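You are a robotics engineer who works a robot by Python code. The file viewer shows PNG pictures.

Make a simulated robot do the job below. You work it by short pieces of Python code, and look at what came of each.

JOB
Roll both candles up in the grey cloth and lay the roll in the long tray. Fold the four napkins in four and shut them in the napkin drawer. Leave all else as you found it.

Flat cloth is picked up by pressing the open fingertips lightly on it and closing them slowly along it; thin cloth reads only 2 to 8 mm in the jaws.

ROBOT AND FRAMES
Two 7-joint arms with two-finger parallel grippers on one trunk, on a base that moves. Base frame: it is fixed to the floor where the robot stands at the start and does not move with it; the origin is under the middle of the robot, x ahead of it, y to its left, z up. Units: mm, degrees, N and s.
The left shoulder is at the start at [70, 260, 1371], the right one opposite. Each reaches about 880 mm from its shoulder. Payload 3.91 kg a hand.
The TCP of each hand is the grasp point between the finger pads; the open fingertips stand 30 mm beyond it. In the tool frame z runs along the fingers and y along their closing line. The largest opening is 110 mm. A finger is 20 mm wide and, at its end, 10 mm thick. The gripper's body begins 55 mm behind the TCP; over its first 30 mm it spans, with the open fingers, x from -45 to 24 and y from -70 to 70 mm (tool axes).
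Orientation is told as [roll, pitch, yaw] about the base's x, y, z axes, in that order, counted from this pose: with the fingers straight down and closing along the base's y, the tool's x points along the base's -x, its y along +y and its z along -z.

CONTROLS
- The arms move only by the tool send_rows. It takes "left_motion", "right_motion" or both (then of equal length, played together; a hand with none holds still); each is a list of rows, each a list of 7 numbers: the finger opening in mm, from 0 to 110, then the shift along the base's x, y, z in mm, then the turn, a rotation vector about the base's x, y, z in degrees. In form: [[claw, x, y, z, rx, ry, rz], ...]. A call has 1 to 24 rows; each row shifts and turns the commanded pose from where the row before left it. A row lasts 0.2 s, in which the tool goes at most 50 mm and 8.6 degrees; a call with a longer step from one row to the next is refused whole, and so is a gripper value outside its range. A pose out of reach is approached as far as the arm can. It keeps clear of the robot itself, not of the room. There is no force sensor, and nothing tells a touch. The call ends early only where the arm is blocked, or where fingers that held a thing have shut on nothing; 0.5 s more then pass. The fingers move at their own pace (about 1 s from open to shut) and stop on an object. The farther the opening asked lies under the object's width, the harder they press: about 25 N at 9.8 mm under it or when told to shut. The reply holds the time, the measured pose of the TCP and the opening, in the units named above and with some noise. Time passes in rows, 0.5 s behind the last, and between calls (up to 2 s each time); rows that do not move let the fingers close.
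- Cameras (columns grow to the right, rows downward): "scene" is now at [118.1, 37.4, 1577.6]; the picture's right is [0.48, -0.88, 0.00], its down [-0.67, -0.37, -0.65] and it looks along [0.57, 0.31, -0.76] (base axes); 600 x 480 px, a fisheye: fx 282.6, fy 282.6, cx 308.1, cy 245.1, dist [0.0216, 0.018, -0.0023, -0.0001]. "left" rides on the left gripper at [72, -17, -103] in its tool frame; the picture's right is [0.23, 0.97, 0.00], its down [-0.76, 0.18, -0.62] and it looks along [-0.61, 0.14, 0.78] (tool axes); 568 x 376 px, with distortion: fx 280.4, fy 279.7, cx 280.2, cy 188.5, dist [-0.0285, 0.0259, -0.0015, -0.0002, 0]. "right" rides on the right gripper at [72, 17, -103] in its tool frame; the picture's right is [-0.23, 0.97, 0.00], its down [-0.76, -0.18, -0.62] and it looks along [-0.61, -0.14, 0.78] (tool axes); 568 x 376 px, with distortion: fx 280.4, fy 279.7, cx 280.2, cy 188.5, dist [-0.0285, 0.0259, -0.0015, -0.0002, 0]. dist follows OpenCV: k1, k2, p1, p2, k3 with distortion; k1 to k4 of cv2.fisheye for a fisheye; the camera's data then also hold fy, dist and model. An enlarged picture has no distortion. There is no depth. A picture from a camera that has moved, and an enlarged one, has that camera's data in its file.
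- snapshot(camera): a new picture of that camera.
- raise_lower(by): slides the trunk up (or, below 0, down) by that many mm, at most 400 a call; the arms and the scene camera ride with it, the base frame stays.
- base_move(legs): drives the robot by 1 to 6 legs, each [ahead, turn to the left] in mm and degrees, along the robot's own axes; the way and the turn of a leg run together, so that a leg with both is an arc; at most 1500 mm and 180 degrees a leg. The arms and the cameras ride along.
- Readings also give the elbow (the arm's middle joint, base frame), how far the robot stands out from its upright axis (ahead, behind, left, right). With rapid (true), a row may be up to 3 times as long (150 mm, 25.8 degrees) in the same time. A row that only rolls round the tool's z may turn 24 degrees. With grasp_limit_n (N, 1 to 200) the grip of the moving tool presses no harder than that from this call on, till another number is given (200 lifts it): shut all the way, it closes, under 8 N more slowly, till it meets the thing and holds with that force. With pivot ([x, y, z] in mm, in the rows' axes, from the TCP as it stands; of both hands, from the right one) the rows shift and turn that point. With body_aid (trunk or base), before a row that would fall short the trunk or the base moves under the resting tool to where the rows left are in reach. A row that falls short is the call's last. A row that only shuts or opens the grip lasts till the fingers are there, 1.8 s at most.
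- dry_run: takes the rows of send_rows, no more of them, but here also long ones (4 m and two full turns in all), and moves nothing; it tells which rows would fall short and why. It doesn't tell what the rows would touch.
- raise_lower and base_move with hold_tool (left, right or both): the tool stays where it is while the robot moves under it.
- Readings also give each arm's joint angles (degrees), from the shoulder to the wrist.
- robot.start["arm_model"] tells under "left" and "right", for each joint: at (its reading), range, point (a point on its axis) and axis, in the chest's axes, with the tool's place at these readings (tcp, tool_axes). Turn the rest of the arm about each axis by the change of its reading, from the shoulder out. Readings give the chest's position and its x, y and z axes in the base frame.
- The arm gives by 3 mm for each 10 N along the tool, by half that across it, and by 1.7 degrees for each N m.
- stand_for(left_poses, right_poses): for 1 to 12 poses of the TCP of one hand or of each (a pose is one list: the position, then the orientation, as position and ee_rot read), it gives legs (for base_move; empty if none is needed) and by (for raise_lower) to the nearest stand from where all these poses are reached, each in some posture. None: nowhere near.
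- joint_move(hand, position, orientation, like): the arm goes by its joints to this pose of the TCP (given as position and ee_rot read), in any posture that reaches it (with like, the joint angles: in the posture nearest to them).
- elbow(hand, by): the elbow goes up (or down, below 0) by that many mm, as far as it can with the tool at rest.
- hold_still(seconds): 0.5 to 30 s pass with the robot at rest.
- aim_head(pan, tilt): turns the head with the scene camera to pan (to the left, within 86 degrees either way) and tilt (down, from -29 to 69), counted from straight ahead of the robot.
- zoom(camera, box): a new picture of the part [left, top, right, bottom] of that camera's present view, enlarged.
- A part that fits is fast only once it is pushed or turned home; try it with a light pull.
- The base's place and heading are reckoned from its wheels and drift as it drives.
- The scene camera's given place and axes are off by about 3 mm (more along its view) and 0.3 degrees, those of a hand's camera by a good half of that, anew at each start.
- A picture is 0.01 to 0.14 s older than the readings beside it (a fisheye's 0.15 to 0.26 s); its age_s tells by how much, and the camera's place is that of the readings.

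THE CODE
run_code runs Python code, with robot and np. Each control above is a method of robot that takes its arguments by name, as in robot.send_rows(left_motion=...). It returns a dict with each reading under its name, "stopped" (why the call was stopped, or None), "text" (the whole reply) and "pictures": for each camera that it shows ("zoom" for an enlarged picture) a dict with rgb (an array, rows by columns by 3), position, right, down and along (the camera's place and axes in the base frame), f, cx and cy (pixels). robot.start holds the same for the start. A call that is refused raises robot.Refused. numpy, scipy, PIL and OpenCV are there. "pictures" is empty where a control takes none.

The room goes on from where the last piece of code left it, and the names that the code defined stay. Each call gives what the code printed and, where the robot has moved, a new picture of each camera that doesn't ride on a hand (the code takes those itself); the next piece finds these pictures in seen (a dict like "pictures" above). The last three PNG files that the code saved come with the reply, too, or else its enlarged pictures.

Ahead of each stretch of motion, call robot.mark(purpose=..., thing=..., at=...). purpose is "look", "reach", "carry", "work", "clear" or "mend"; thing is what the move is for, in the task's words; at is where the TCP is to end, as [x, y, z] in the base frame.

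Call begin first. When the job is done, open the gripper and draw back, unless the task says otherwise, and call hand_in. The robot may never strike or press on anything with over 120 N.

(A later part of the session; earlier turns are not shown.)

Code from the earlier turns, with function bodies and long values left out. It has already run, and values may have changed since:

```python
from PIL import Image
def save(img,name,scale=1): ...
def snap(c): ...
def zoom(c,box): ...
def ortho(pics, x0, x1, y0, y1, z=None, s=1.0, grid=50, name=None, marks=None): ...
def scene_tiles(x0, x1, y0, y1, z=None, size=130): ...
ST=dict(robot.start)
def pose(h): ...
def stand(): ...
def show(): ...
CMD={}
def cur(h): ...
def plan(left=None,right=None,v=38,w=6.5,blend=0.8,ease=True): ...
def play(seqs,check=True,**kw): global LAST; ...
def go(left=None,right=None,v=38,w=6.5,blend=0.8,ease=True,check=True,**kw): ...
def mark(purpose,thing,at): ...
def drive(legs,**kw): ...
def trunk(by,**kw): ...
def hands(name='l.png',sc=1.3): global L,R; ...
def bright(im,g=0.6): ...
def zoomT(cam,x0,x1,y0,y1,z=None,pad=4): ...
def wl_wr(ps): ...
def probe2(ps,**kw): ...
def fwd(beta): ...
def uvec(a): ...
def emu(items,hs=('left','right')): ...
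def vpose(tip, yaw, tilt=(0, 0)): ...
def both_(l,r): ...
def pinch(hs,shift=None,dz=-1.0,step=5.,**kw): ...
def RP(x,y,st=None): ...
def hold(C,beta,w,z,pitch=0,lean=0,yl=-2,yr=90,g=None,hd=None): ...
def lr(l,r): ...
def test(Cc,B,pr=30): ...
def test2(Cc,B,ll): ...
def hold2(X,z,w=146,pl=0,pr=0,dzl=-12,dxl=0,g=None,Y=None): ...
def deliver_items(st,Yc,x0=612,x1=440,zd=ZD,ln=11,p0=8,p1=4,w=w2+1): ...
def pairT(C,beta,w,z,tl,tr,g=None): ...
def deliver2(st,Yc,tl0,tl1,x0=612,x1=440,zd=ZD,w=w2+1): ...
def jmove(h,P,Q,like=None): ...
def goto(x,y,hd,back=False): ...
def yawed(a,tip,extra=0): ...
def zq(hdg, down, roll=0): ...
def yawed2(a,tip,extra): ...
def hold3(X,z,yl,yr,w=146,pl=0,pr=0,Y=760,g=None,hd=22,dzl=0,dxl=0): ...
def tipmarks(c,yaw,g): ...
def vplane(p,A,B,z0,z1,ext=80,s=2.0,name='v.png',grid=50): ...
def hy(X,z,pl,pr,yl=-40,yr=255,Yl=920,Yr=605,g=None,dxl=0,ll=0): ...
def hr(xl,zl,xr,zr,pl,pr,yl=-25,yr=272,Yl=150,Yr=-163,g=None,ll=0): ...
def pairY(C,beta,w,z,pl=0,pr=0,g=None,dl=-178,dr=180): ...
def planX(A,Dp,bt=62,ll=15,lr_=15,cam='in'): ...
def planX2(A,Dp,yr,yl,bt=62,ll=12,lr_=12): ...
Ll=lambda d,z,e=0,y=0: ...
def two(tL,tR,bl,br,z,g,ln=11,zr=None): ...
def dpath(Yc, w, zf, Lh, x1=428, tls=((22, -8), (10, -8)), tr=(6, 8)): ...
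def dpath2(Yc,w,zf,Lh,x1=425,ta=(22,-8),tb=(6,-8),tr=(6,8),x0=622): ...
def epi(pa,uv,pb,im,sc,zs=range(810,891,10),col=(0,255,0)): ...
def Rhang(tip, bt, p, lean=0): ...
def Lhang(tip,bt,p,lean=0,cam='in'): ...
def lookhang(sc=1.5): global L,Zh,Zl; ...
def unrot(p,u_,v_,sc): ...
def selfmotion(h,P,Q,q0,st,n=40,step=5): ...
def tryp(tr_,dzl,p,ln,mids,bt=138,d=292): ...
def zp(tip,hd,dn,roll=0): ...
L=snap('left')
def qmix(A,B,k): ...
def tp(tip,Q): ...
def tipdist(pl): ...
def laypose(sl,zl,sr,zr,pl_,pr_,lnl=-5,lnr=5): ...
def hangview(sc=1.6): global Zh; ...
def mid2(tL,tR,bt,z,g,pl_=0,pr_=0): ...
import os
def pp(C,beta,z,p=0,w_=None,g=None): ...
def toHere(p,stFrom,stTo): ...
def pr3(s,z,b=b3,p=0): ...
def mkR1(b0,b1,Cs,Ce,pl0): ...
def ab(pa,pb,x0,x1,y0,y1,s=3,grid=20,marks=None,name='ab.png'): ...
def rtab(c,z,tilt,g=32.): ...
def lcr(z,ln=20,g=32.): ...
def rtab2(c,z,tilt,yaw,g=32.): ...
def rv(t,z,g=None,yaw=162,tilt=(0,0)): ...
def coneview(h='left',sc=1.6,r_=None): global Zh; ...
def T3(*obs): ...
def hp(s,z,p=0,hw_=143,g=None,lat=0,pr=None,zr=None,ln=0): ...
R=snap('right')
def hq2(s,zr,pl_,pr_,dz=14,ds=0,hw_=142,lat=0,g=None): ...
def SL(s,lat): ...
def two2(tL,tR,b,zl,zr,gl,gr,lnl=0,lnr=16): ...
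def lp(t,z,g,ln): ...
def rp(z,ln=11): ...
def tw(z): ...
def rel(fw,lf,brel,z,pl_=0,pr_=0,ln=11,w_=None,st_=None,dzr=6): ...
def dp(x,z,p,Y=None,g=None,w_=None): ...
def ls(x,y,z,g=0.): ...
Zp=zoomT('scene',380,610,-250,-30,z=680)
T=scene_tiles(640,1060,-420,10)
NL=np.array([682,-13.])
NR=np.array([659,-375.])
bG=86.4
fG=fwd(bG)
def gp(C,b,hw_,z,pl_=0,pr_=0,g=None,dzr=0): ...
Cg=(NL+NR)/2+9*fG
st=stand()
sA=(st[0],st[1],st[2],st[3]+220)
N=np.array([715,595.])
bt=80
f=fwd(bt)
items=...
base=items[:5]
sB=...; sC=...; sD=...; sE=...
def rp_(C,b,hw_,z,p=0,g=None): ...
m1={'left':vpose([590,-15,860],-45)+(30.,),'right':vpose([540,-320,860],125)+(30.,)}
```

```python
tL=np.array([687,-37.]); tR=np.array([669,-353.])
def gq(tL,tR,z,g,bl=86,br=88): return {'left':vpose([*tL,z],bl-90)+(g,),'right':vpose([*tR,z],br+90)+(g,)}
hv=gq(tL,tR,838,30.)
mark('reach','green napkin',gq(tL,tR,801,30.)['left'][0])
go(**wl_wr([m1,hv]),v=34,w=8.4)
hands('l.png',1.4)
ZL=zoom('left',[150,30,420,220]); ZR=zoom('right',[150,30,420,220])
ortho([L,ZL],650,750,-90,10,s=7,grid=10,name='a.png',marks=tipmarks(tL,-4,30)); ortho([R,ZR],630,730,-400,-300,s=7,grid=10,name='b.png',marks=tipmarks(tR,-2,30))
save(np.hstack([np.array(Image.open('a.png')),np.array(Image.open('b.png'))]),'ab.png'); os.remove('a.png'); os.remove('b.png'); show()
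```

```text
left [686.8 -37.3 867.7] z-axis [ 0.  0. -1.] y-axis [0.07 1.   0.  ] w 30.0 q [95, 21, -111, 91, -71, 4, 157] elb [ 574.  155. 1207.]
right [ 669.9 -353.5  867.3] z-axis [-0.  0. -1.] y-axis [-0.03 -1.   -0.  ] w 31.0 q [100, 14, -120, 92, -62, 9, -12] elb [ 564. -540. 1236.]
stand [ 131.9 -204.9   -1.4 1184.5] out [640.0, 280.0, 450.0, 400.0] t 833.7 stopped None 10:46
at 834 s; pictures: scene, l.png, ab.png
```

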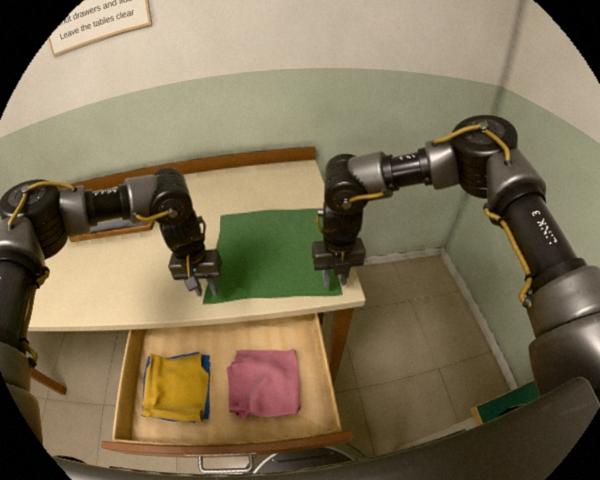

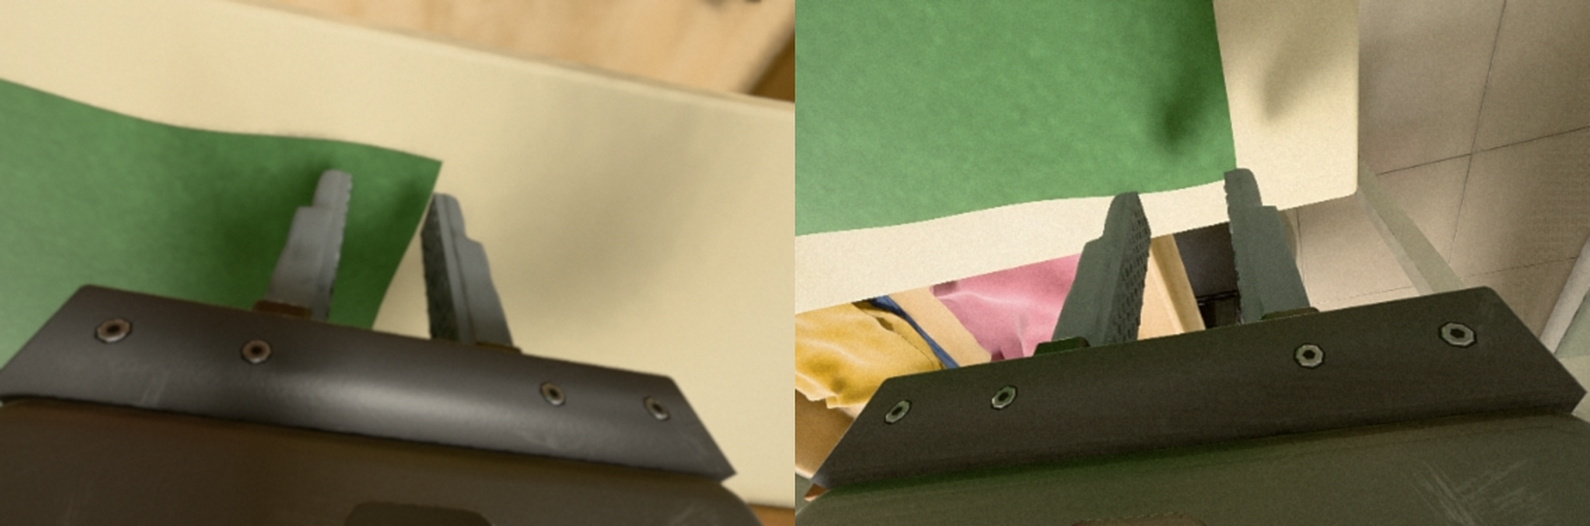

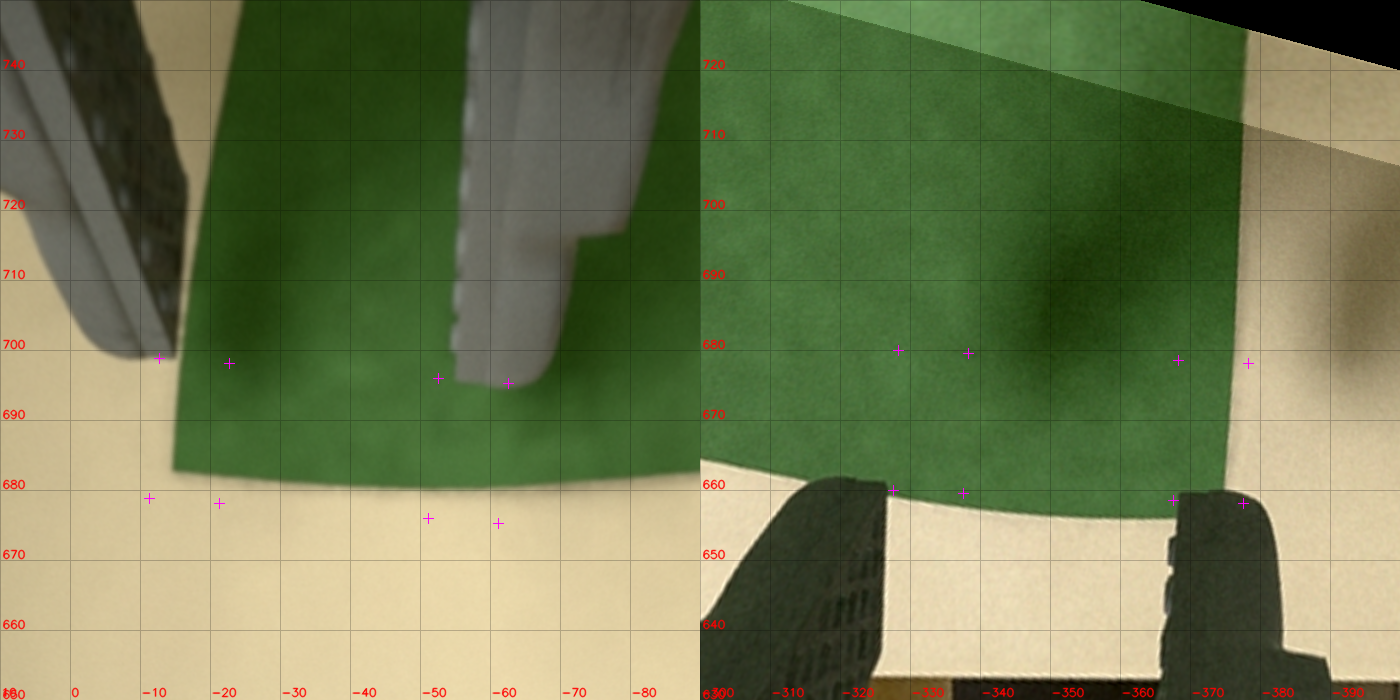

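```python
tL=np.array([690.5,-41.]); tR=np.array([667,-350.])
go(**wl_wr([gq(tL,tR,801.2,32.)]),v=18)
print({h:(pose(h)[0]-cur(h)[0]).round(1) for h in('left','right')})
ok=pinch(['left','right'],shift={'left':np.r_[-16*uvec(86),0],'right':np.r_[16*uvec(88),0]},dz=-1.1,step=4.)
Za=zoom('left',[190,50,370,190]); Zb=zoom('right',[190,50,370,190]); save(np.hstack([Za['rgb'],Zb['rgb']]),'l.png',1.4); print(ok)
```

```text
{'left': array([-0. ,  0.2,  0.3]), 'right': array([ 0.2, -0.4,  0.2])}
{'left': (0.0, [-0.2, 0.8, 1.3]), 'right': (0.0, [0.1, -1.8, 1.2])}
False
at 837 s; pictures: scene, l.png
```

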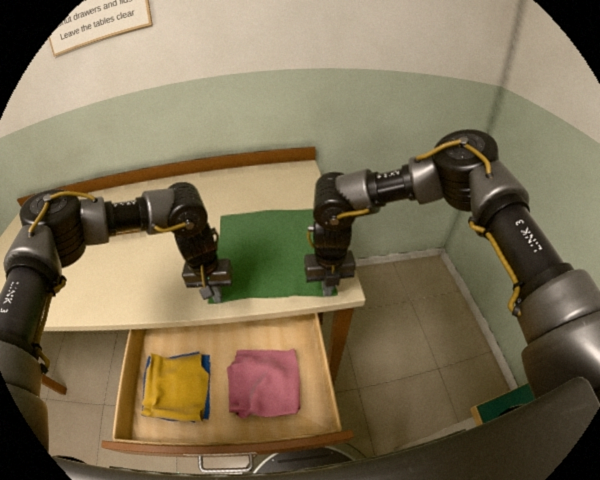

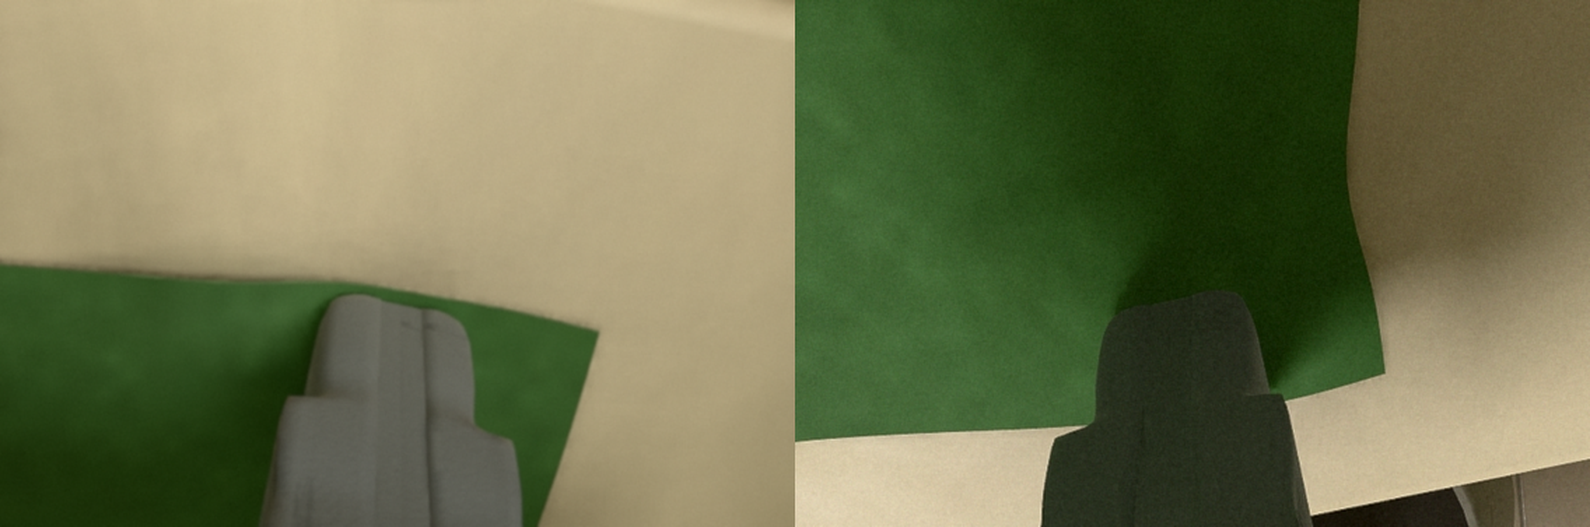

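```python
mark('mend','green napkin',gq(tL,tR,801,30.)['left'][0])
ps=[gq(tL-16*uvec(86),tR+16*uvec(88),806,0.),gq(tL,tR,807,34.)]
go(**wl_wr(ps),v=6)
ZL=zoom('left',[170,40,400,220]); ZR=zoom('right',[170,40,400,220])
ortho([ZL],650,750,-90,10,s=7,grid=10,name='a.png',marks=tipmarks(tL,-4,34)); ortho([ZR],630,730,-400,-300,s=7,grid=10,name='b.png',marks=tipmarks(tR,-2,34))
save(np.hstack([np.array(Image.open('a.png')),np.array(Image.open('b.png'))]),'ab.png'); os.remove('a.png'); os.remove('b.png'); show()
print({h:(pose(h)[0]-cur(h)[0]).round(1) for h in('left','right')}); print(pose('left')[1].round(4),pose('right')[1].round(4))
```

```text
left [691.3 -40.6 836.6] z-axis [ 0.  0. -1.] y-axis [0.07 1.   0.  ] w 33.8 q [92, 20, -112, 87, -69, 3, 155] elb [ 576.  147. 1187.]
right [ 667.4 -350.6  836.6] z-axis [ 0.  0. -1.] y-axis [-0.03 -1.   -0.  ] w 34.5 q [97, 13, -122, 91, -60, 6, -12] elb [ 568. -534. 1215.]
stand [ 132.  -204.8   -1.4 1184.1] out [640.0, 280.0, 440.0, 390.0] t 838.2 stopped None 10:47
{'left': array([ 0.8,  0.4, -0.4]), 'right': array([ 0.4, -0.6, -0.4])}
[[-1.    0.07  0.  ]
 [ 0.07  1.    0.  ]
 [-0.    0.   -1.  ]] [[ 1.   -0.03  0.  ]
 [-0.03 -1.    0.  ]
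 [ 0.   -0.   -1.  ]]
at 838 s; pictures: scene, ab.png
```

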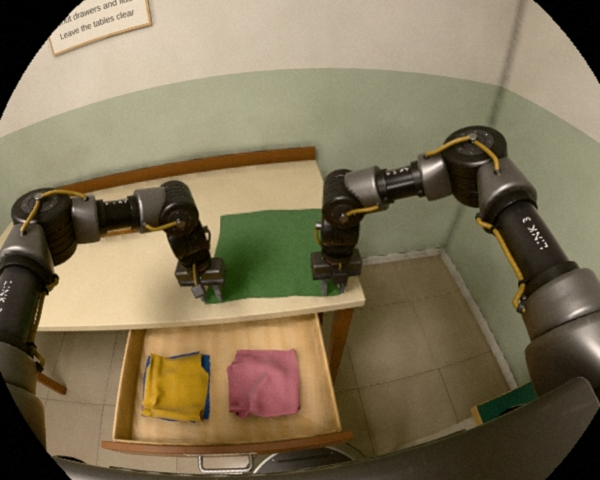

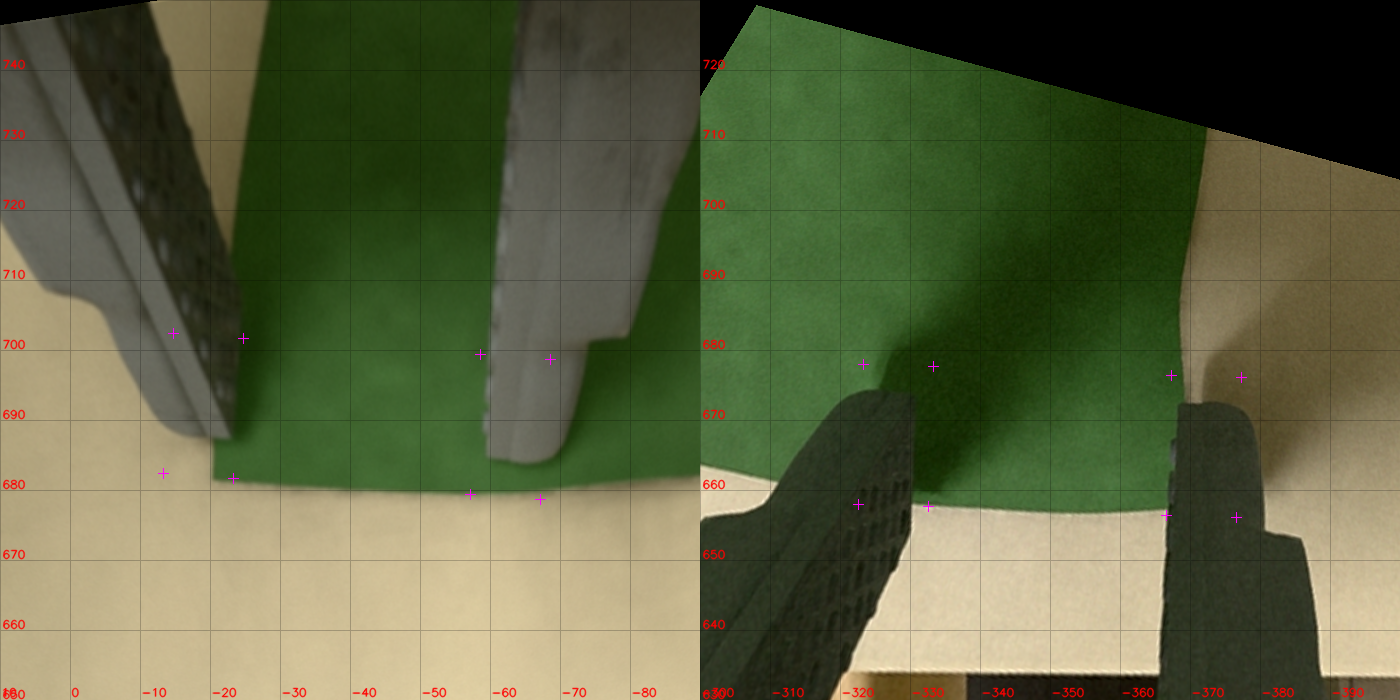

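```python
tL=np.array([692,-54.])
go(left=[vpose([*tL,807],-4)+(44.,),vpose([*tL,801.2],-4)+(44.,)],v=6)
print((pose('left')[0]-cur('left')[0]).round(1))
ok=pinch(['left'],dz=-1.2,step=3.)
Za=zoom('left',[190,50,370,190]); save(Za['rgb'],'l.png',1.4); print(ok)
```

```text
[0.  0.2 0.3]
{'left': (3.6, [0.3, 0.1, 1.3])}
True
at 849 s; pictures: scene, l.png
```

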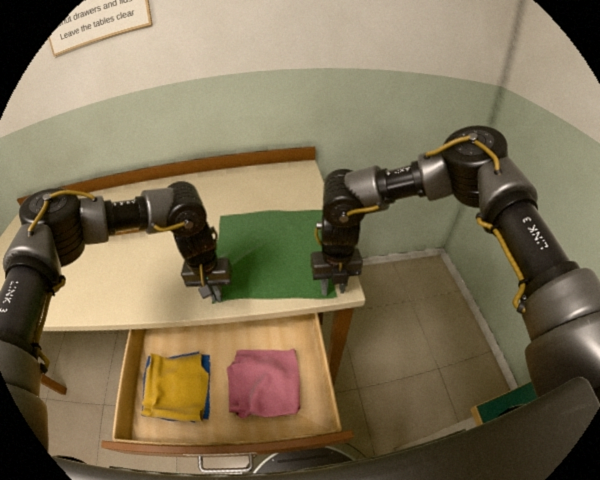

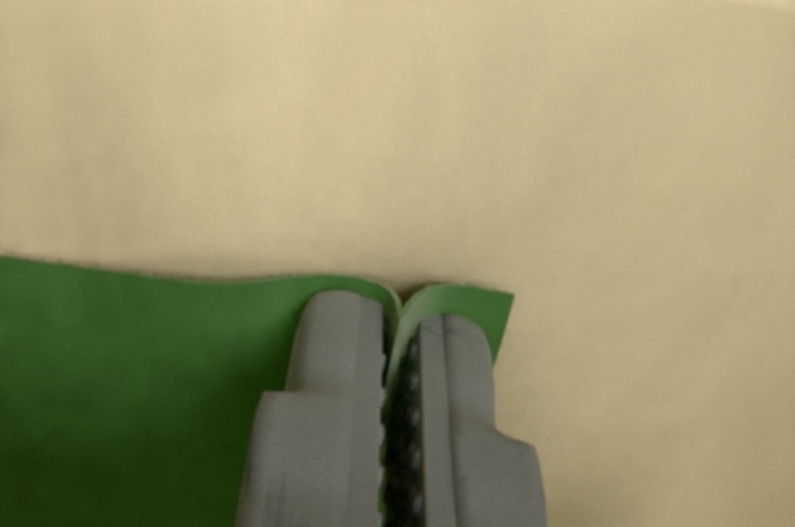

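```python
R=snap('right'); ZR=zoom('right',[100,40,400,240])
ortho([R,ZR],630,750,-400,-260,s=6,grid=10,name='b.png')
T=scene_tiles(640,1060,-420,10); ortho(T,620,1080,-440,20,s=2,name='o.png')
```

```text
at 849 s; pictures: b.png, o.png
```

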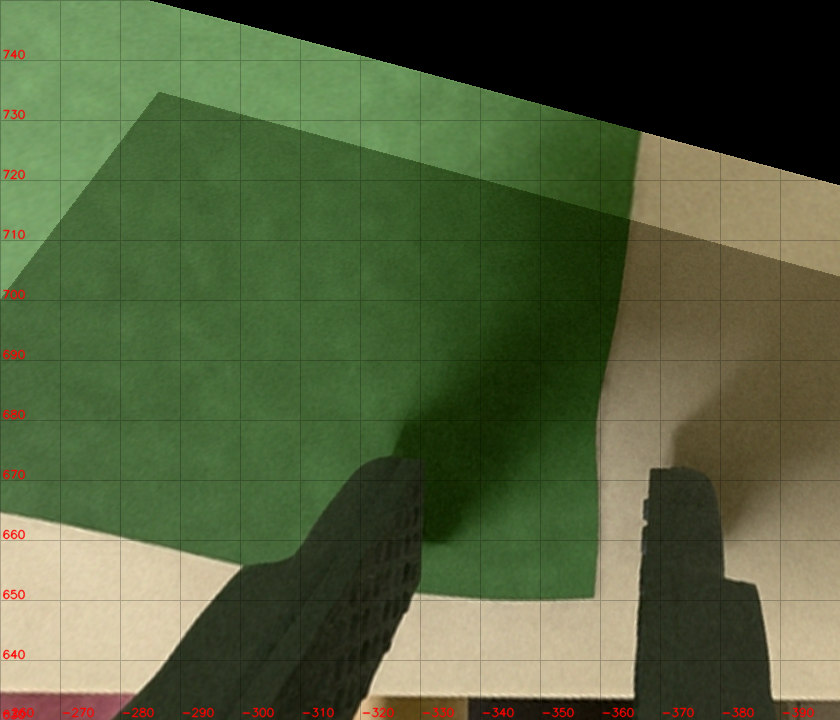

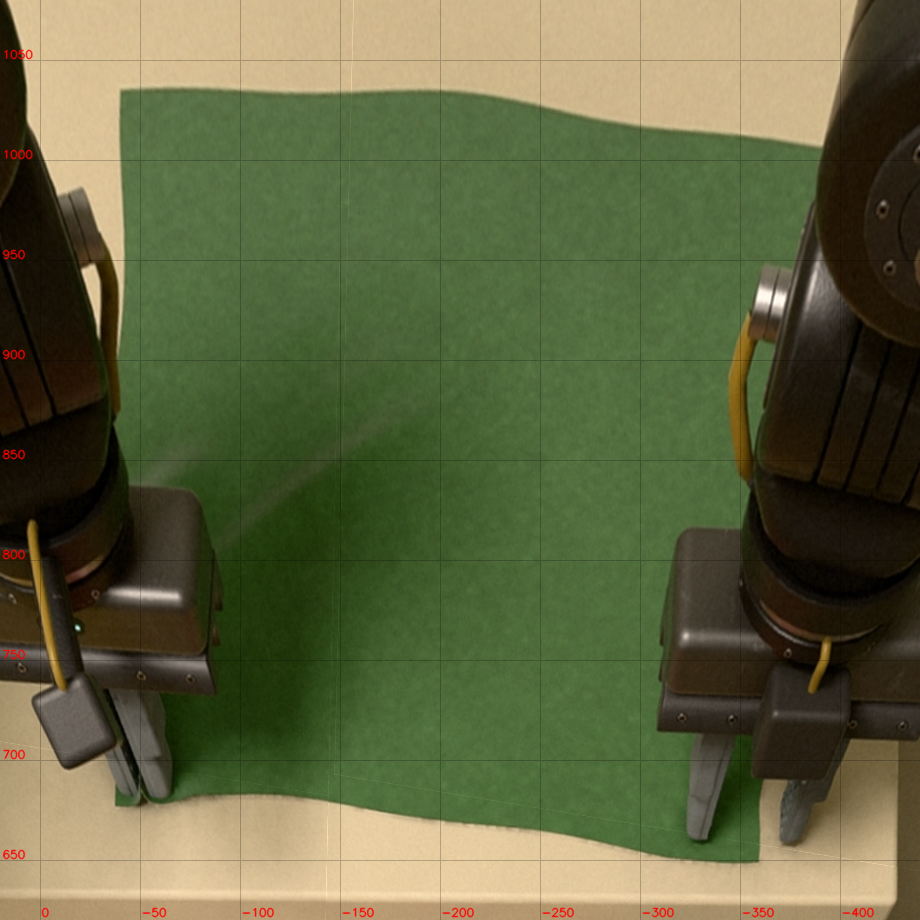

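```python
tR=np.array([663,-325.])
mark('reach','green napkin',[663,-325,830])
go(right=[vpose([*tR,807],176)+(44.,),vpose([*tR,801.2],176)+(44.,)],v=8)
Pr,Qr,_=cur('right'); Pl,Ql,_=cur('left'); Pr=Pr+[0,0,-1.2]
gs=[44.]+list(np.linspace(41,12,11))+[0.,0.]
seq={'right':[(Pr,Qr,g) for g in gs],'left':[(Pl+np.r_[-min(24,(44-g)/2+4)*uvec(84),3],Ql,0.) for g in gs]}
play(seq,check=False); print(ST['left_gripper_width'],ST['right_gripper_width'])
Za=zoom('left',[190,50,370,190]); Zb=zoom('right',[190,50,370,190]); save(np.hstack([Za['rgb'],Zb['rgb']]),'l.png',1.4); show()
T=scene_tiles(640,1060,-420,10); ortho(T,620,1080,-440,20,s=2,name='o.png')
```

```text
2.1 2.1
left [689.1 -77.6 832.8] z-axis [ 0.  0. -1.] y-axis [0.07 1.   0.  ] w 2.1 q [91, 15, -111, 85, -70, 2, 158] elb [ 583.  115. 1179.]
right [ 663.5 -325.5  831.3] z-axis [ 0. -0. -1.] y-axis [-0.07 -1.    0.  ] w 2.1 q [96, 10, -120, 89, -61, 6, -8] elb [ 571. -514. 1207.]
stand [ 131.4 -204.9   -1.4 1184.1] out [630.0, 280.0, 410.0, 370.0] t 853.6 stopped None 10:49
at 854 s; pictures: scene, l.png, o.png
```

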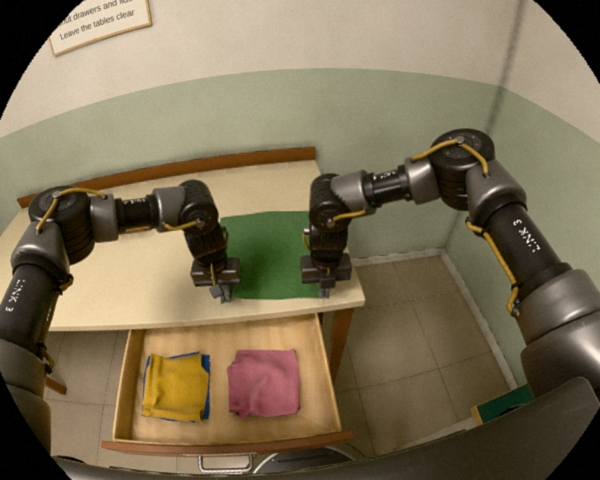

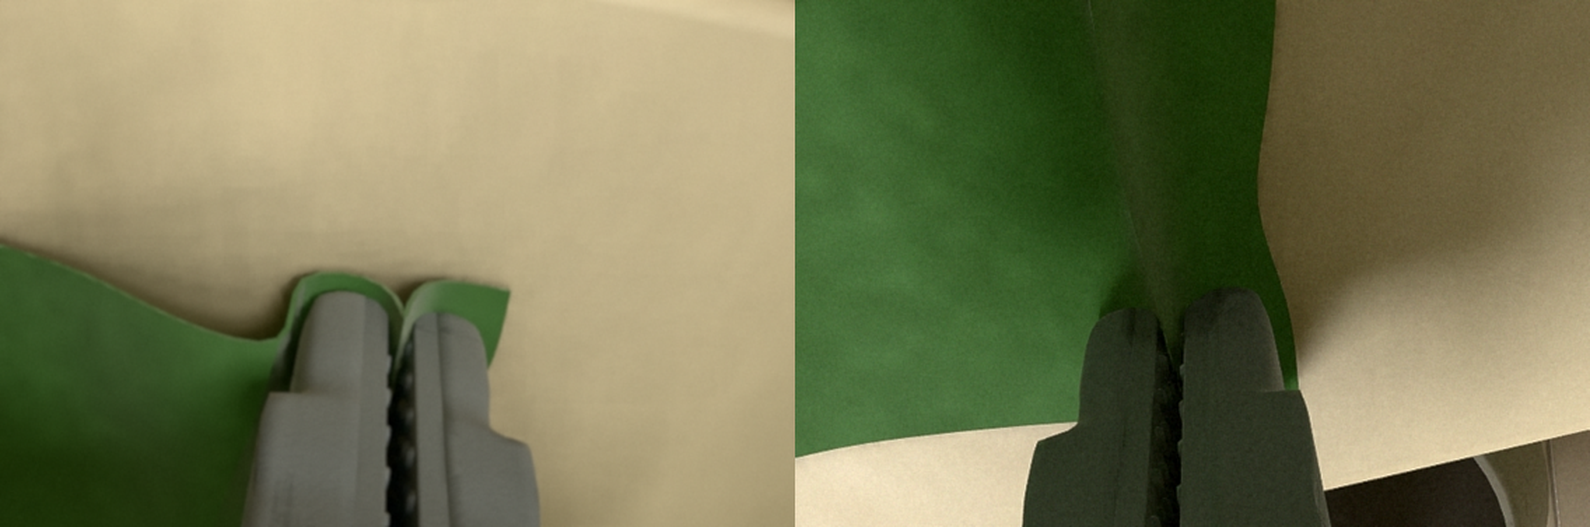

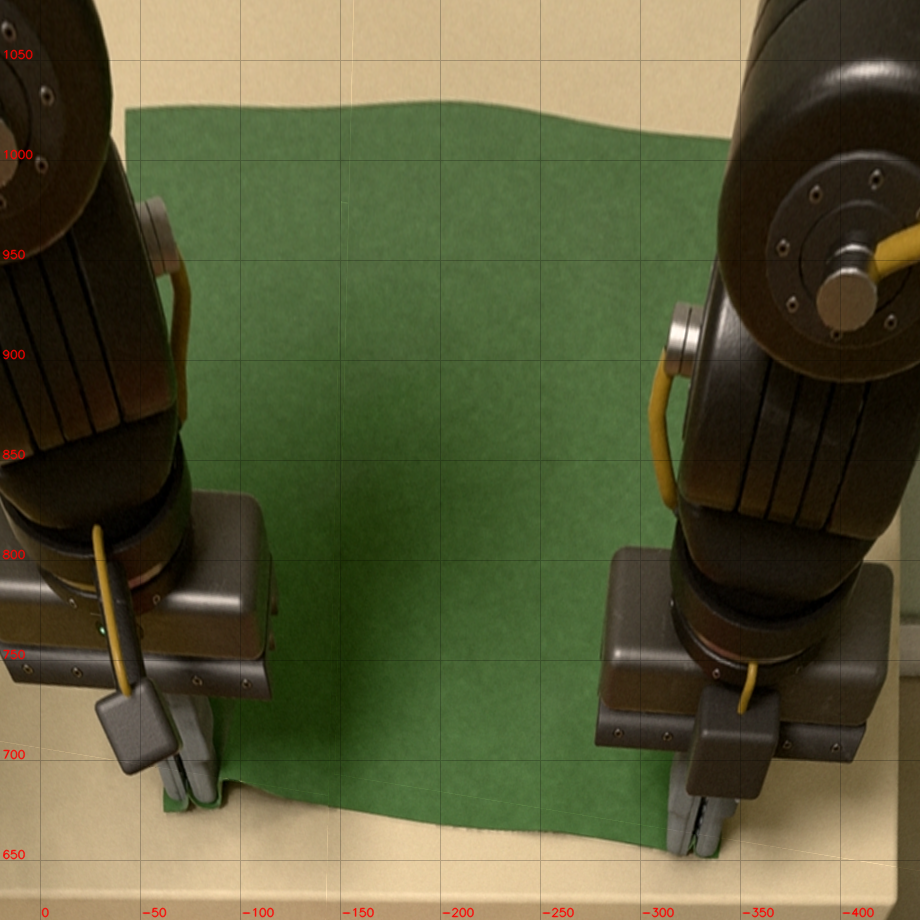

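```python
hwG=126.5; Cg=np.array([676.,-201.5]); st=stand(); sA=(st[0],st[1],st[2],st[3]+215)
sB=(305,440,20,sA[3]); N=np.array([722,595.]); bt=80; u=uvec(bt); f=fwd(bt)
up1=gp(Cg+[-5,0],85,hwG,860,-3,-3); up2=gp(Cg+[-25,0],88,hwG,965,-10,-10)
it=[(st,up1),(st,up2),(sA,gp(Cg+[-25,0],88,hwG,1180,-10,-10))]
it+=[(sB,gp(N+s*f,bt,hwG,z,p,p)) for s,z,p in((-20,1165,-10),(50,1100,-5),(150,1000,8),(200,955,14),(160,935,10),(90,880,0),(30,806,0))]
sC=(305,440,20,1290)
it+=[(sB,two2(N+8*f,N+170*f,170,965,965,30.,30.,0,13)),(sC,two2(N+8*f,N+170*f,170,801,801,30.,30.,0,13))]
print(emu(it))
mark('carry','green napkin',[650,-200,1200])
go(**wl_wr([up1,up2]),v=28)
trunk(215); CMD['left'][2]=0.; CMD['right'][2]=0.
hangview(); hands('l.png',1.4); show()
```

```text
every row is in reach
left [ 660.6  -75.  1208.1] z-axis [-0.17  0.01 -0.99] y-axis [ 0.03  1.   -0.  ] w 2.1 q [113, 14, -116, 91, -73, 31, 164] elb [ 559.  112. 1530.]
right [ 652.9 -328.7 1207.9] z-axis [-0.18  0.01 -0.98] y-axis [-0.04 -1.    0.  ] w 2.1 q [114, 10, -118, 90, -69, 34, -12] elb [ 545. -513. 1539.]
stand [ 132.6 -205.    -1.4 1398.5] out [640.0, 280.0, 400.0, 370.0] t 859.1 stopped None 10:50
at 861 s; pictures: scene, zs.png, v.png, l.png
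```

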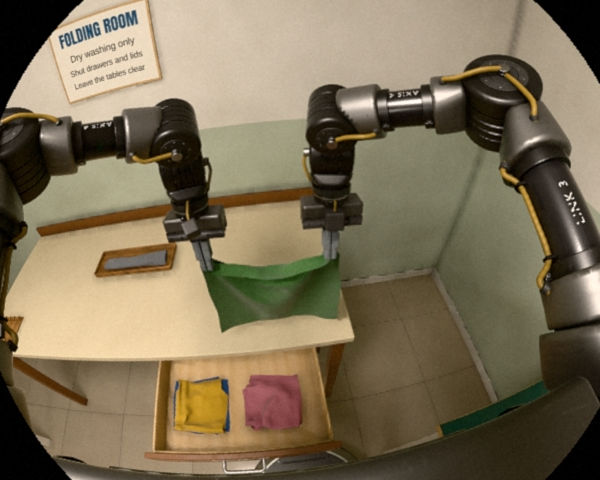

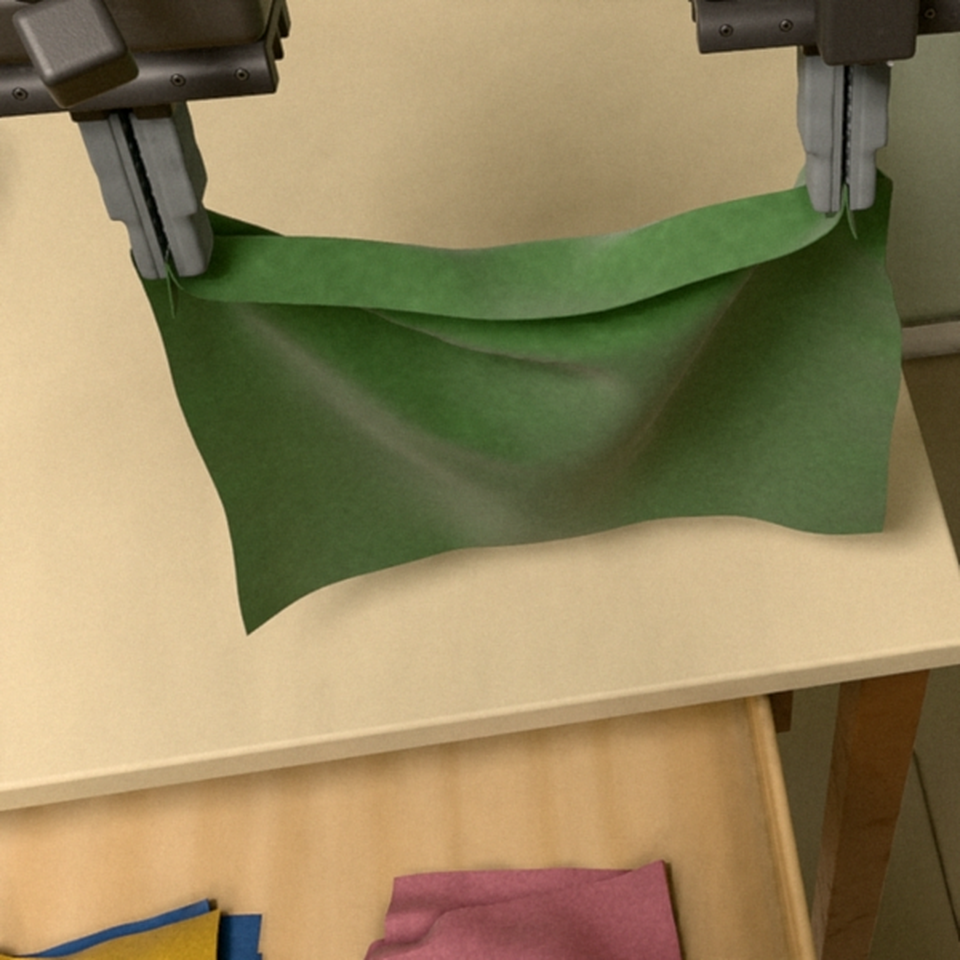

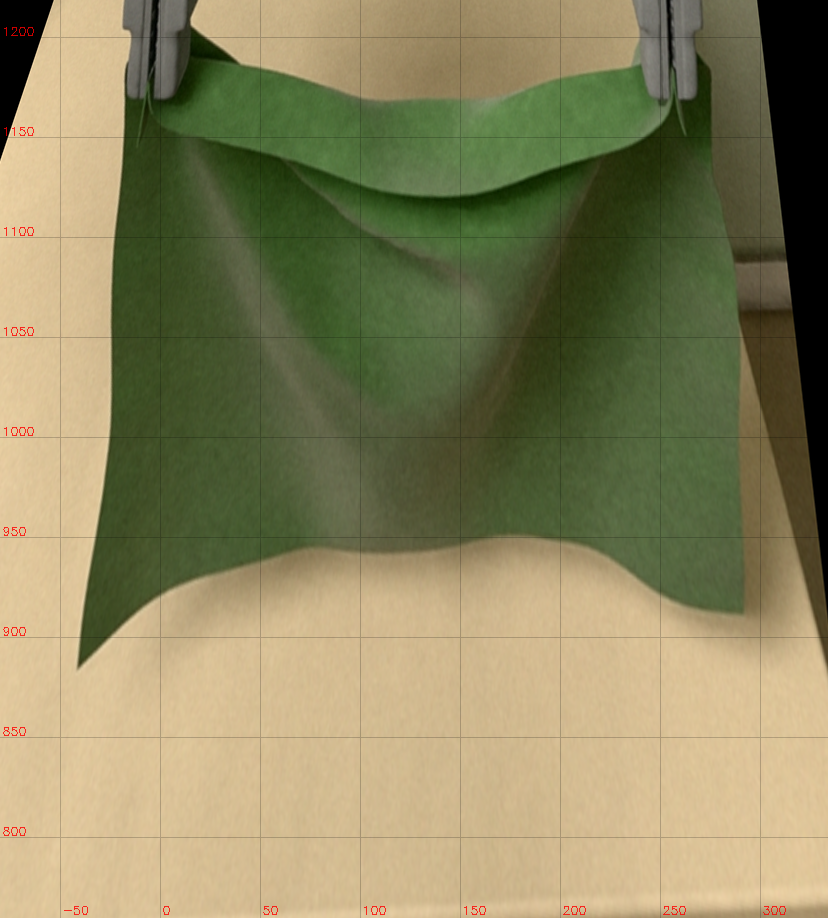

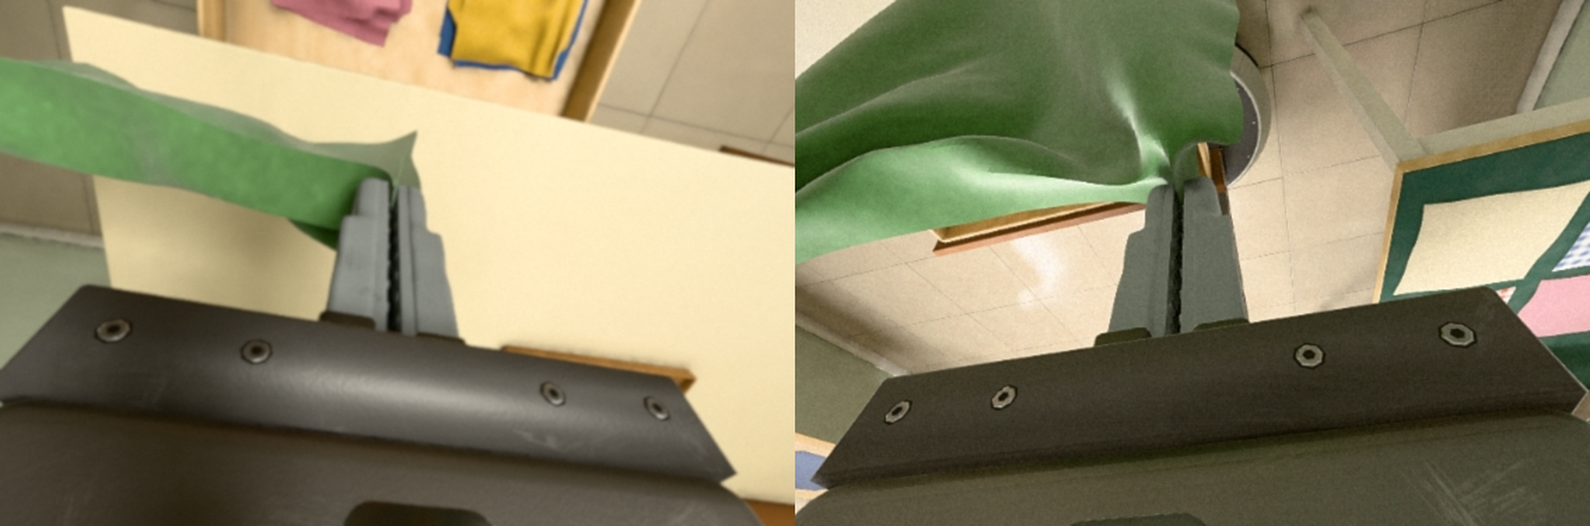

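```python
mark('carry','green napkin',[740,600,1208])
drive([[0,95.5],[305,0],[433,-75]]); CMD['left'][2]=0.; CMD['right'][2]=0.
show(); hangview()
T=scene_tiles(620,1160,200,1000); ortho(T,600,1200,150,1100,s=1,name='o.png')
```

```text
left [ 775.3  747.5 1209.1] z-axis [-0.16 -0.05 -0.98] y-axis [-0.32  0.95  0.  ] w 2.1 q [113, 14, -115, 91, -73, 31, 163] elb [ 614.  887. 1530.]
right [ 857.9  507.8 1208. ] z-axis [-0.17 -0.06 -0.98] y-axis [ 0.32 -0.95  0.  ] w 2.1 q [114, 10, -118, 90, -69, 34, -12] elb [ 823.  297. 1539.]
stand [ 328.   437.6   19.6 1398.5] out [640.0, 280.0, 400.0, 370.0] t 870.7 stopped None 10:51
at 872 s; pictures: scene, zs.png, v.png, o.png
```

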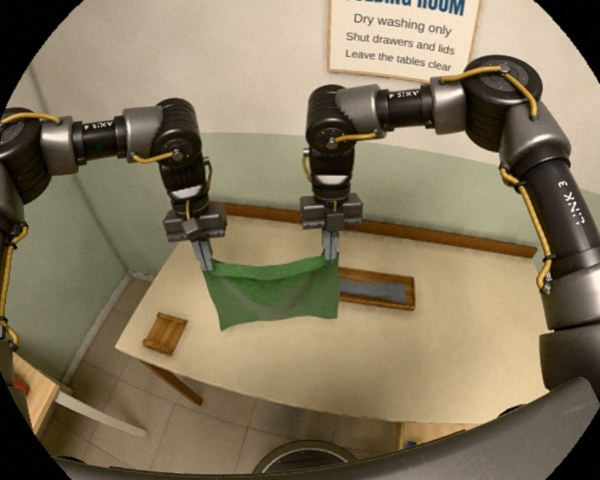

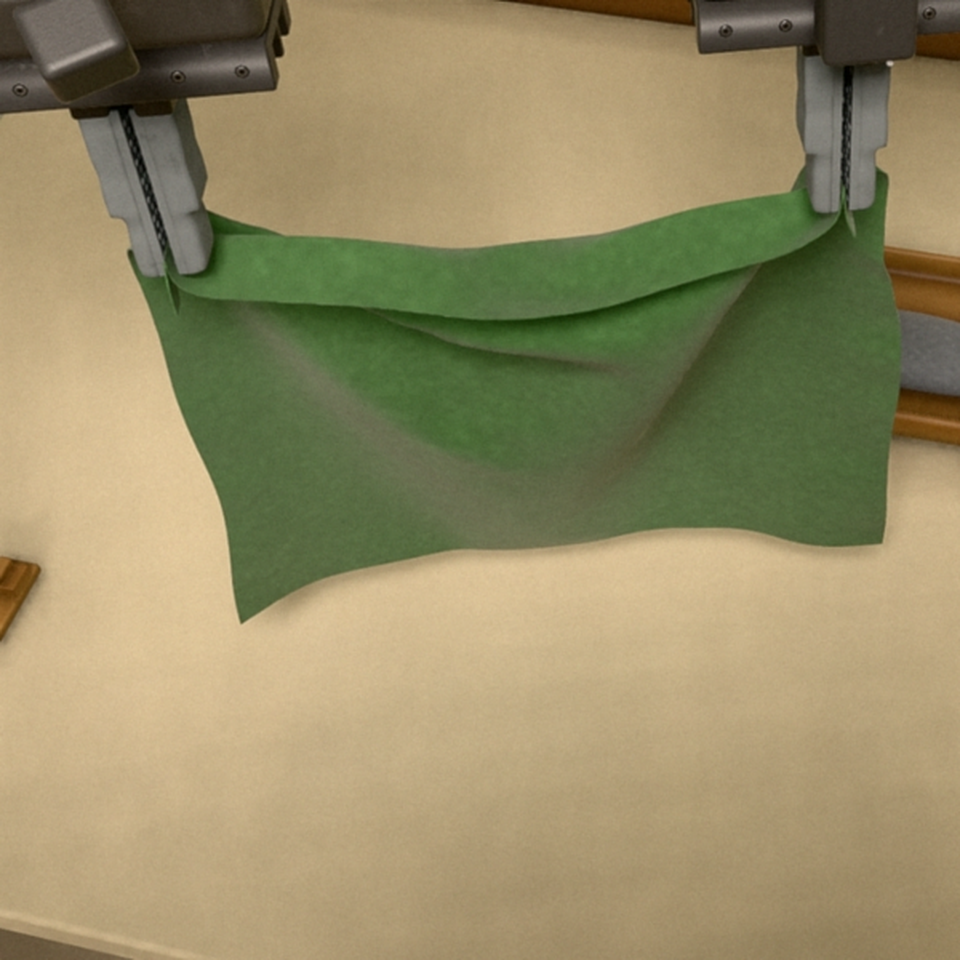

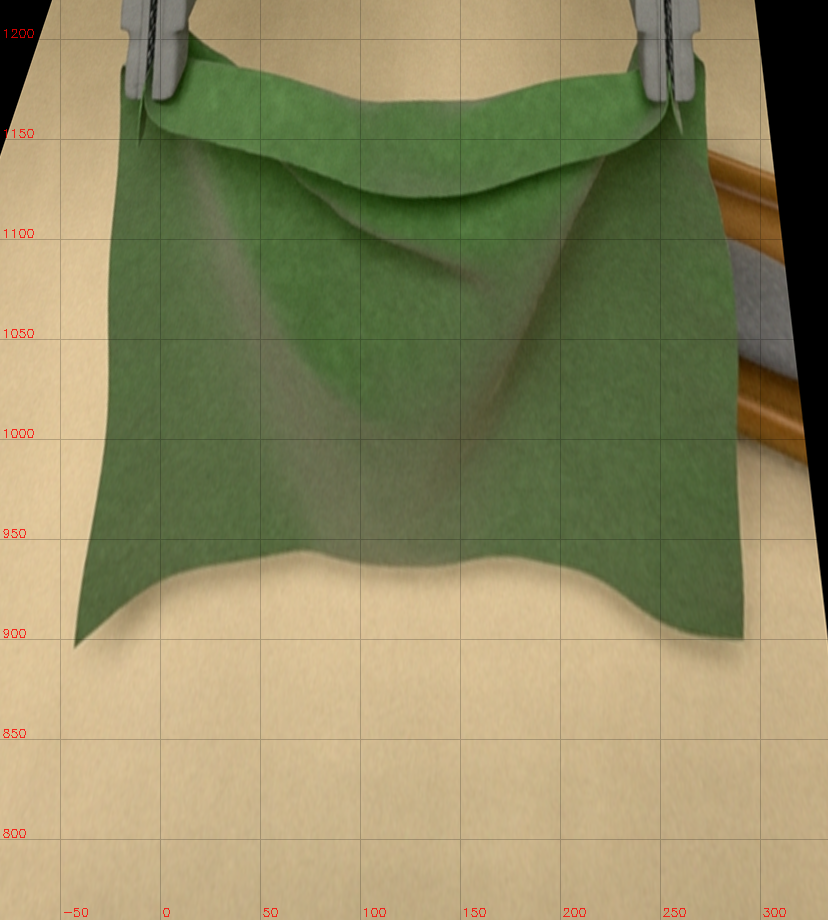

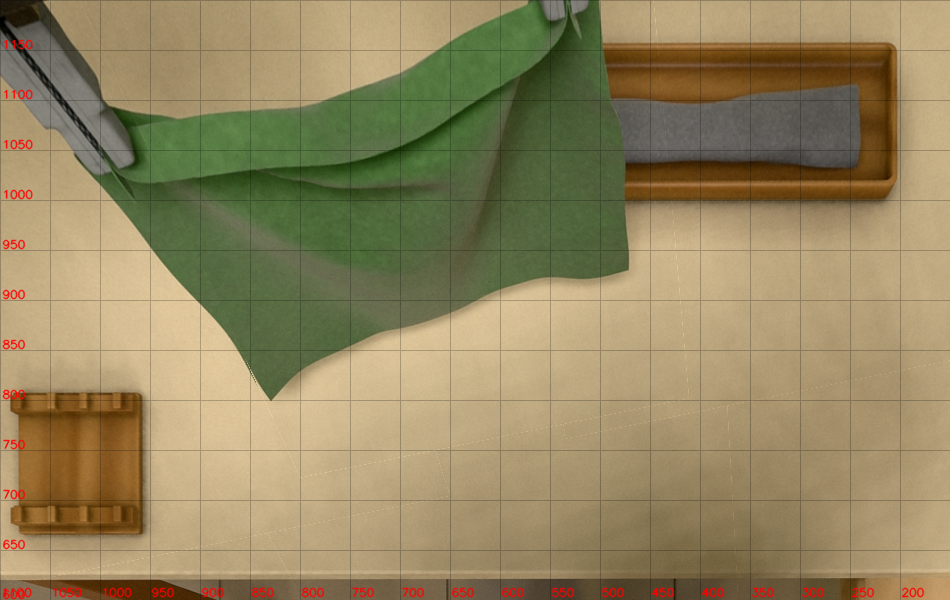

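```python
N=np.array([742,598.]); bt=80; u=uvec(bt); f=fwd(bt); hwG=130
def hg(s,z,p,lat=0,g=None,hw_=None): return gp(N+s*f+lat*u,bt,hwG if hw_ is None else hw_,z,p,p,g)
A=[hg(-42,1165,-8),hg(-36,1138,-8),hg(25,1098,-5),hg(125,1000,5),hg(182,946,10)]
B=[hg(150,930,8),hg(90,885,2),hg(48,840,0)]
print(probe2(A),probe2(A+B+[hg(28,807,0)])); pl=plan(**wl_wr(A),v=26,blend=.6); print(tipdist(pl))
mark('work','green napkin',A[-1]['right'][0])
play(pl)
T=scene_tiles(680,980,380,820); ortho(T,660,1020,360,840,s=2,name='o.png'); hands('l.png',1.4); show()
```

```text
OK OK
[252, 249, 248, 249, 250, 253, 258, 260, 260, 260, 260, 260, 260, 260, 260, 260, 260, 260, 260, 260]
left [938.  695.1 975.5] z-axis [ 0.17 -0.03 -0.99] y-axis [0.17 0.99 0.  ] w 2.1 q [82, -9, -126, 40, -52, 16, 120] elb [ 677.  752. 1331.]
right [893.  440.2 975.3] z-axis [ 0.17 -0.03 -0.98] y-axis [-0.17 -0.99  0.  ] w 2.1 q [89, 17, -125, 93, -58, -12, 15] elb [ 857.  258. 1374.]
stand [ 327.   438.2   19.6 1398.4] out [700.0, 280.0, 320.0, 420.0] t 876.8 stopped None 10:51
at 877 s; pictures: scene, o.png, l.png
```

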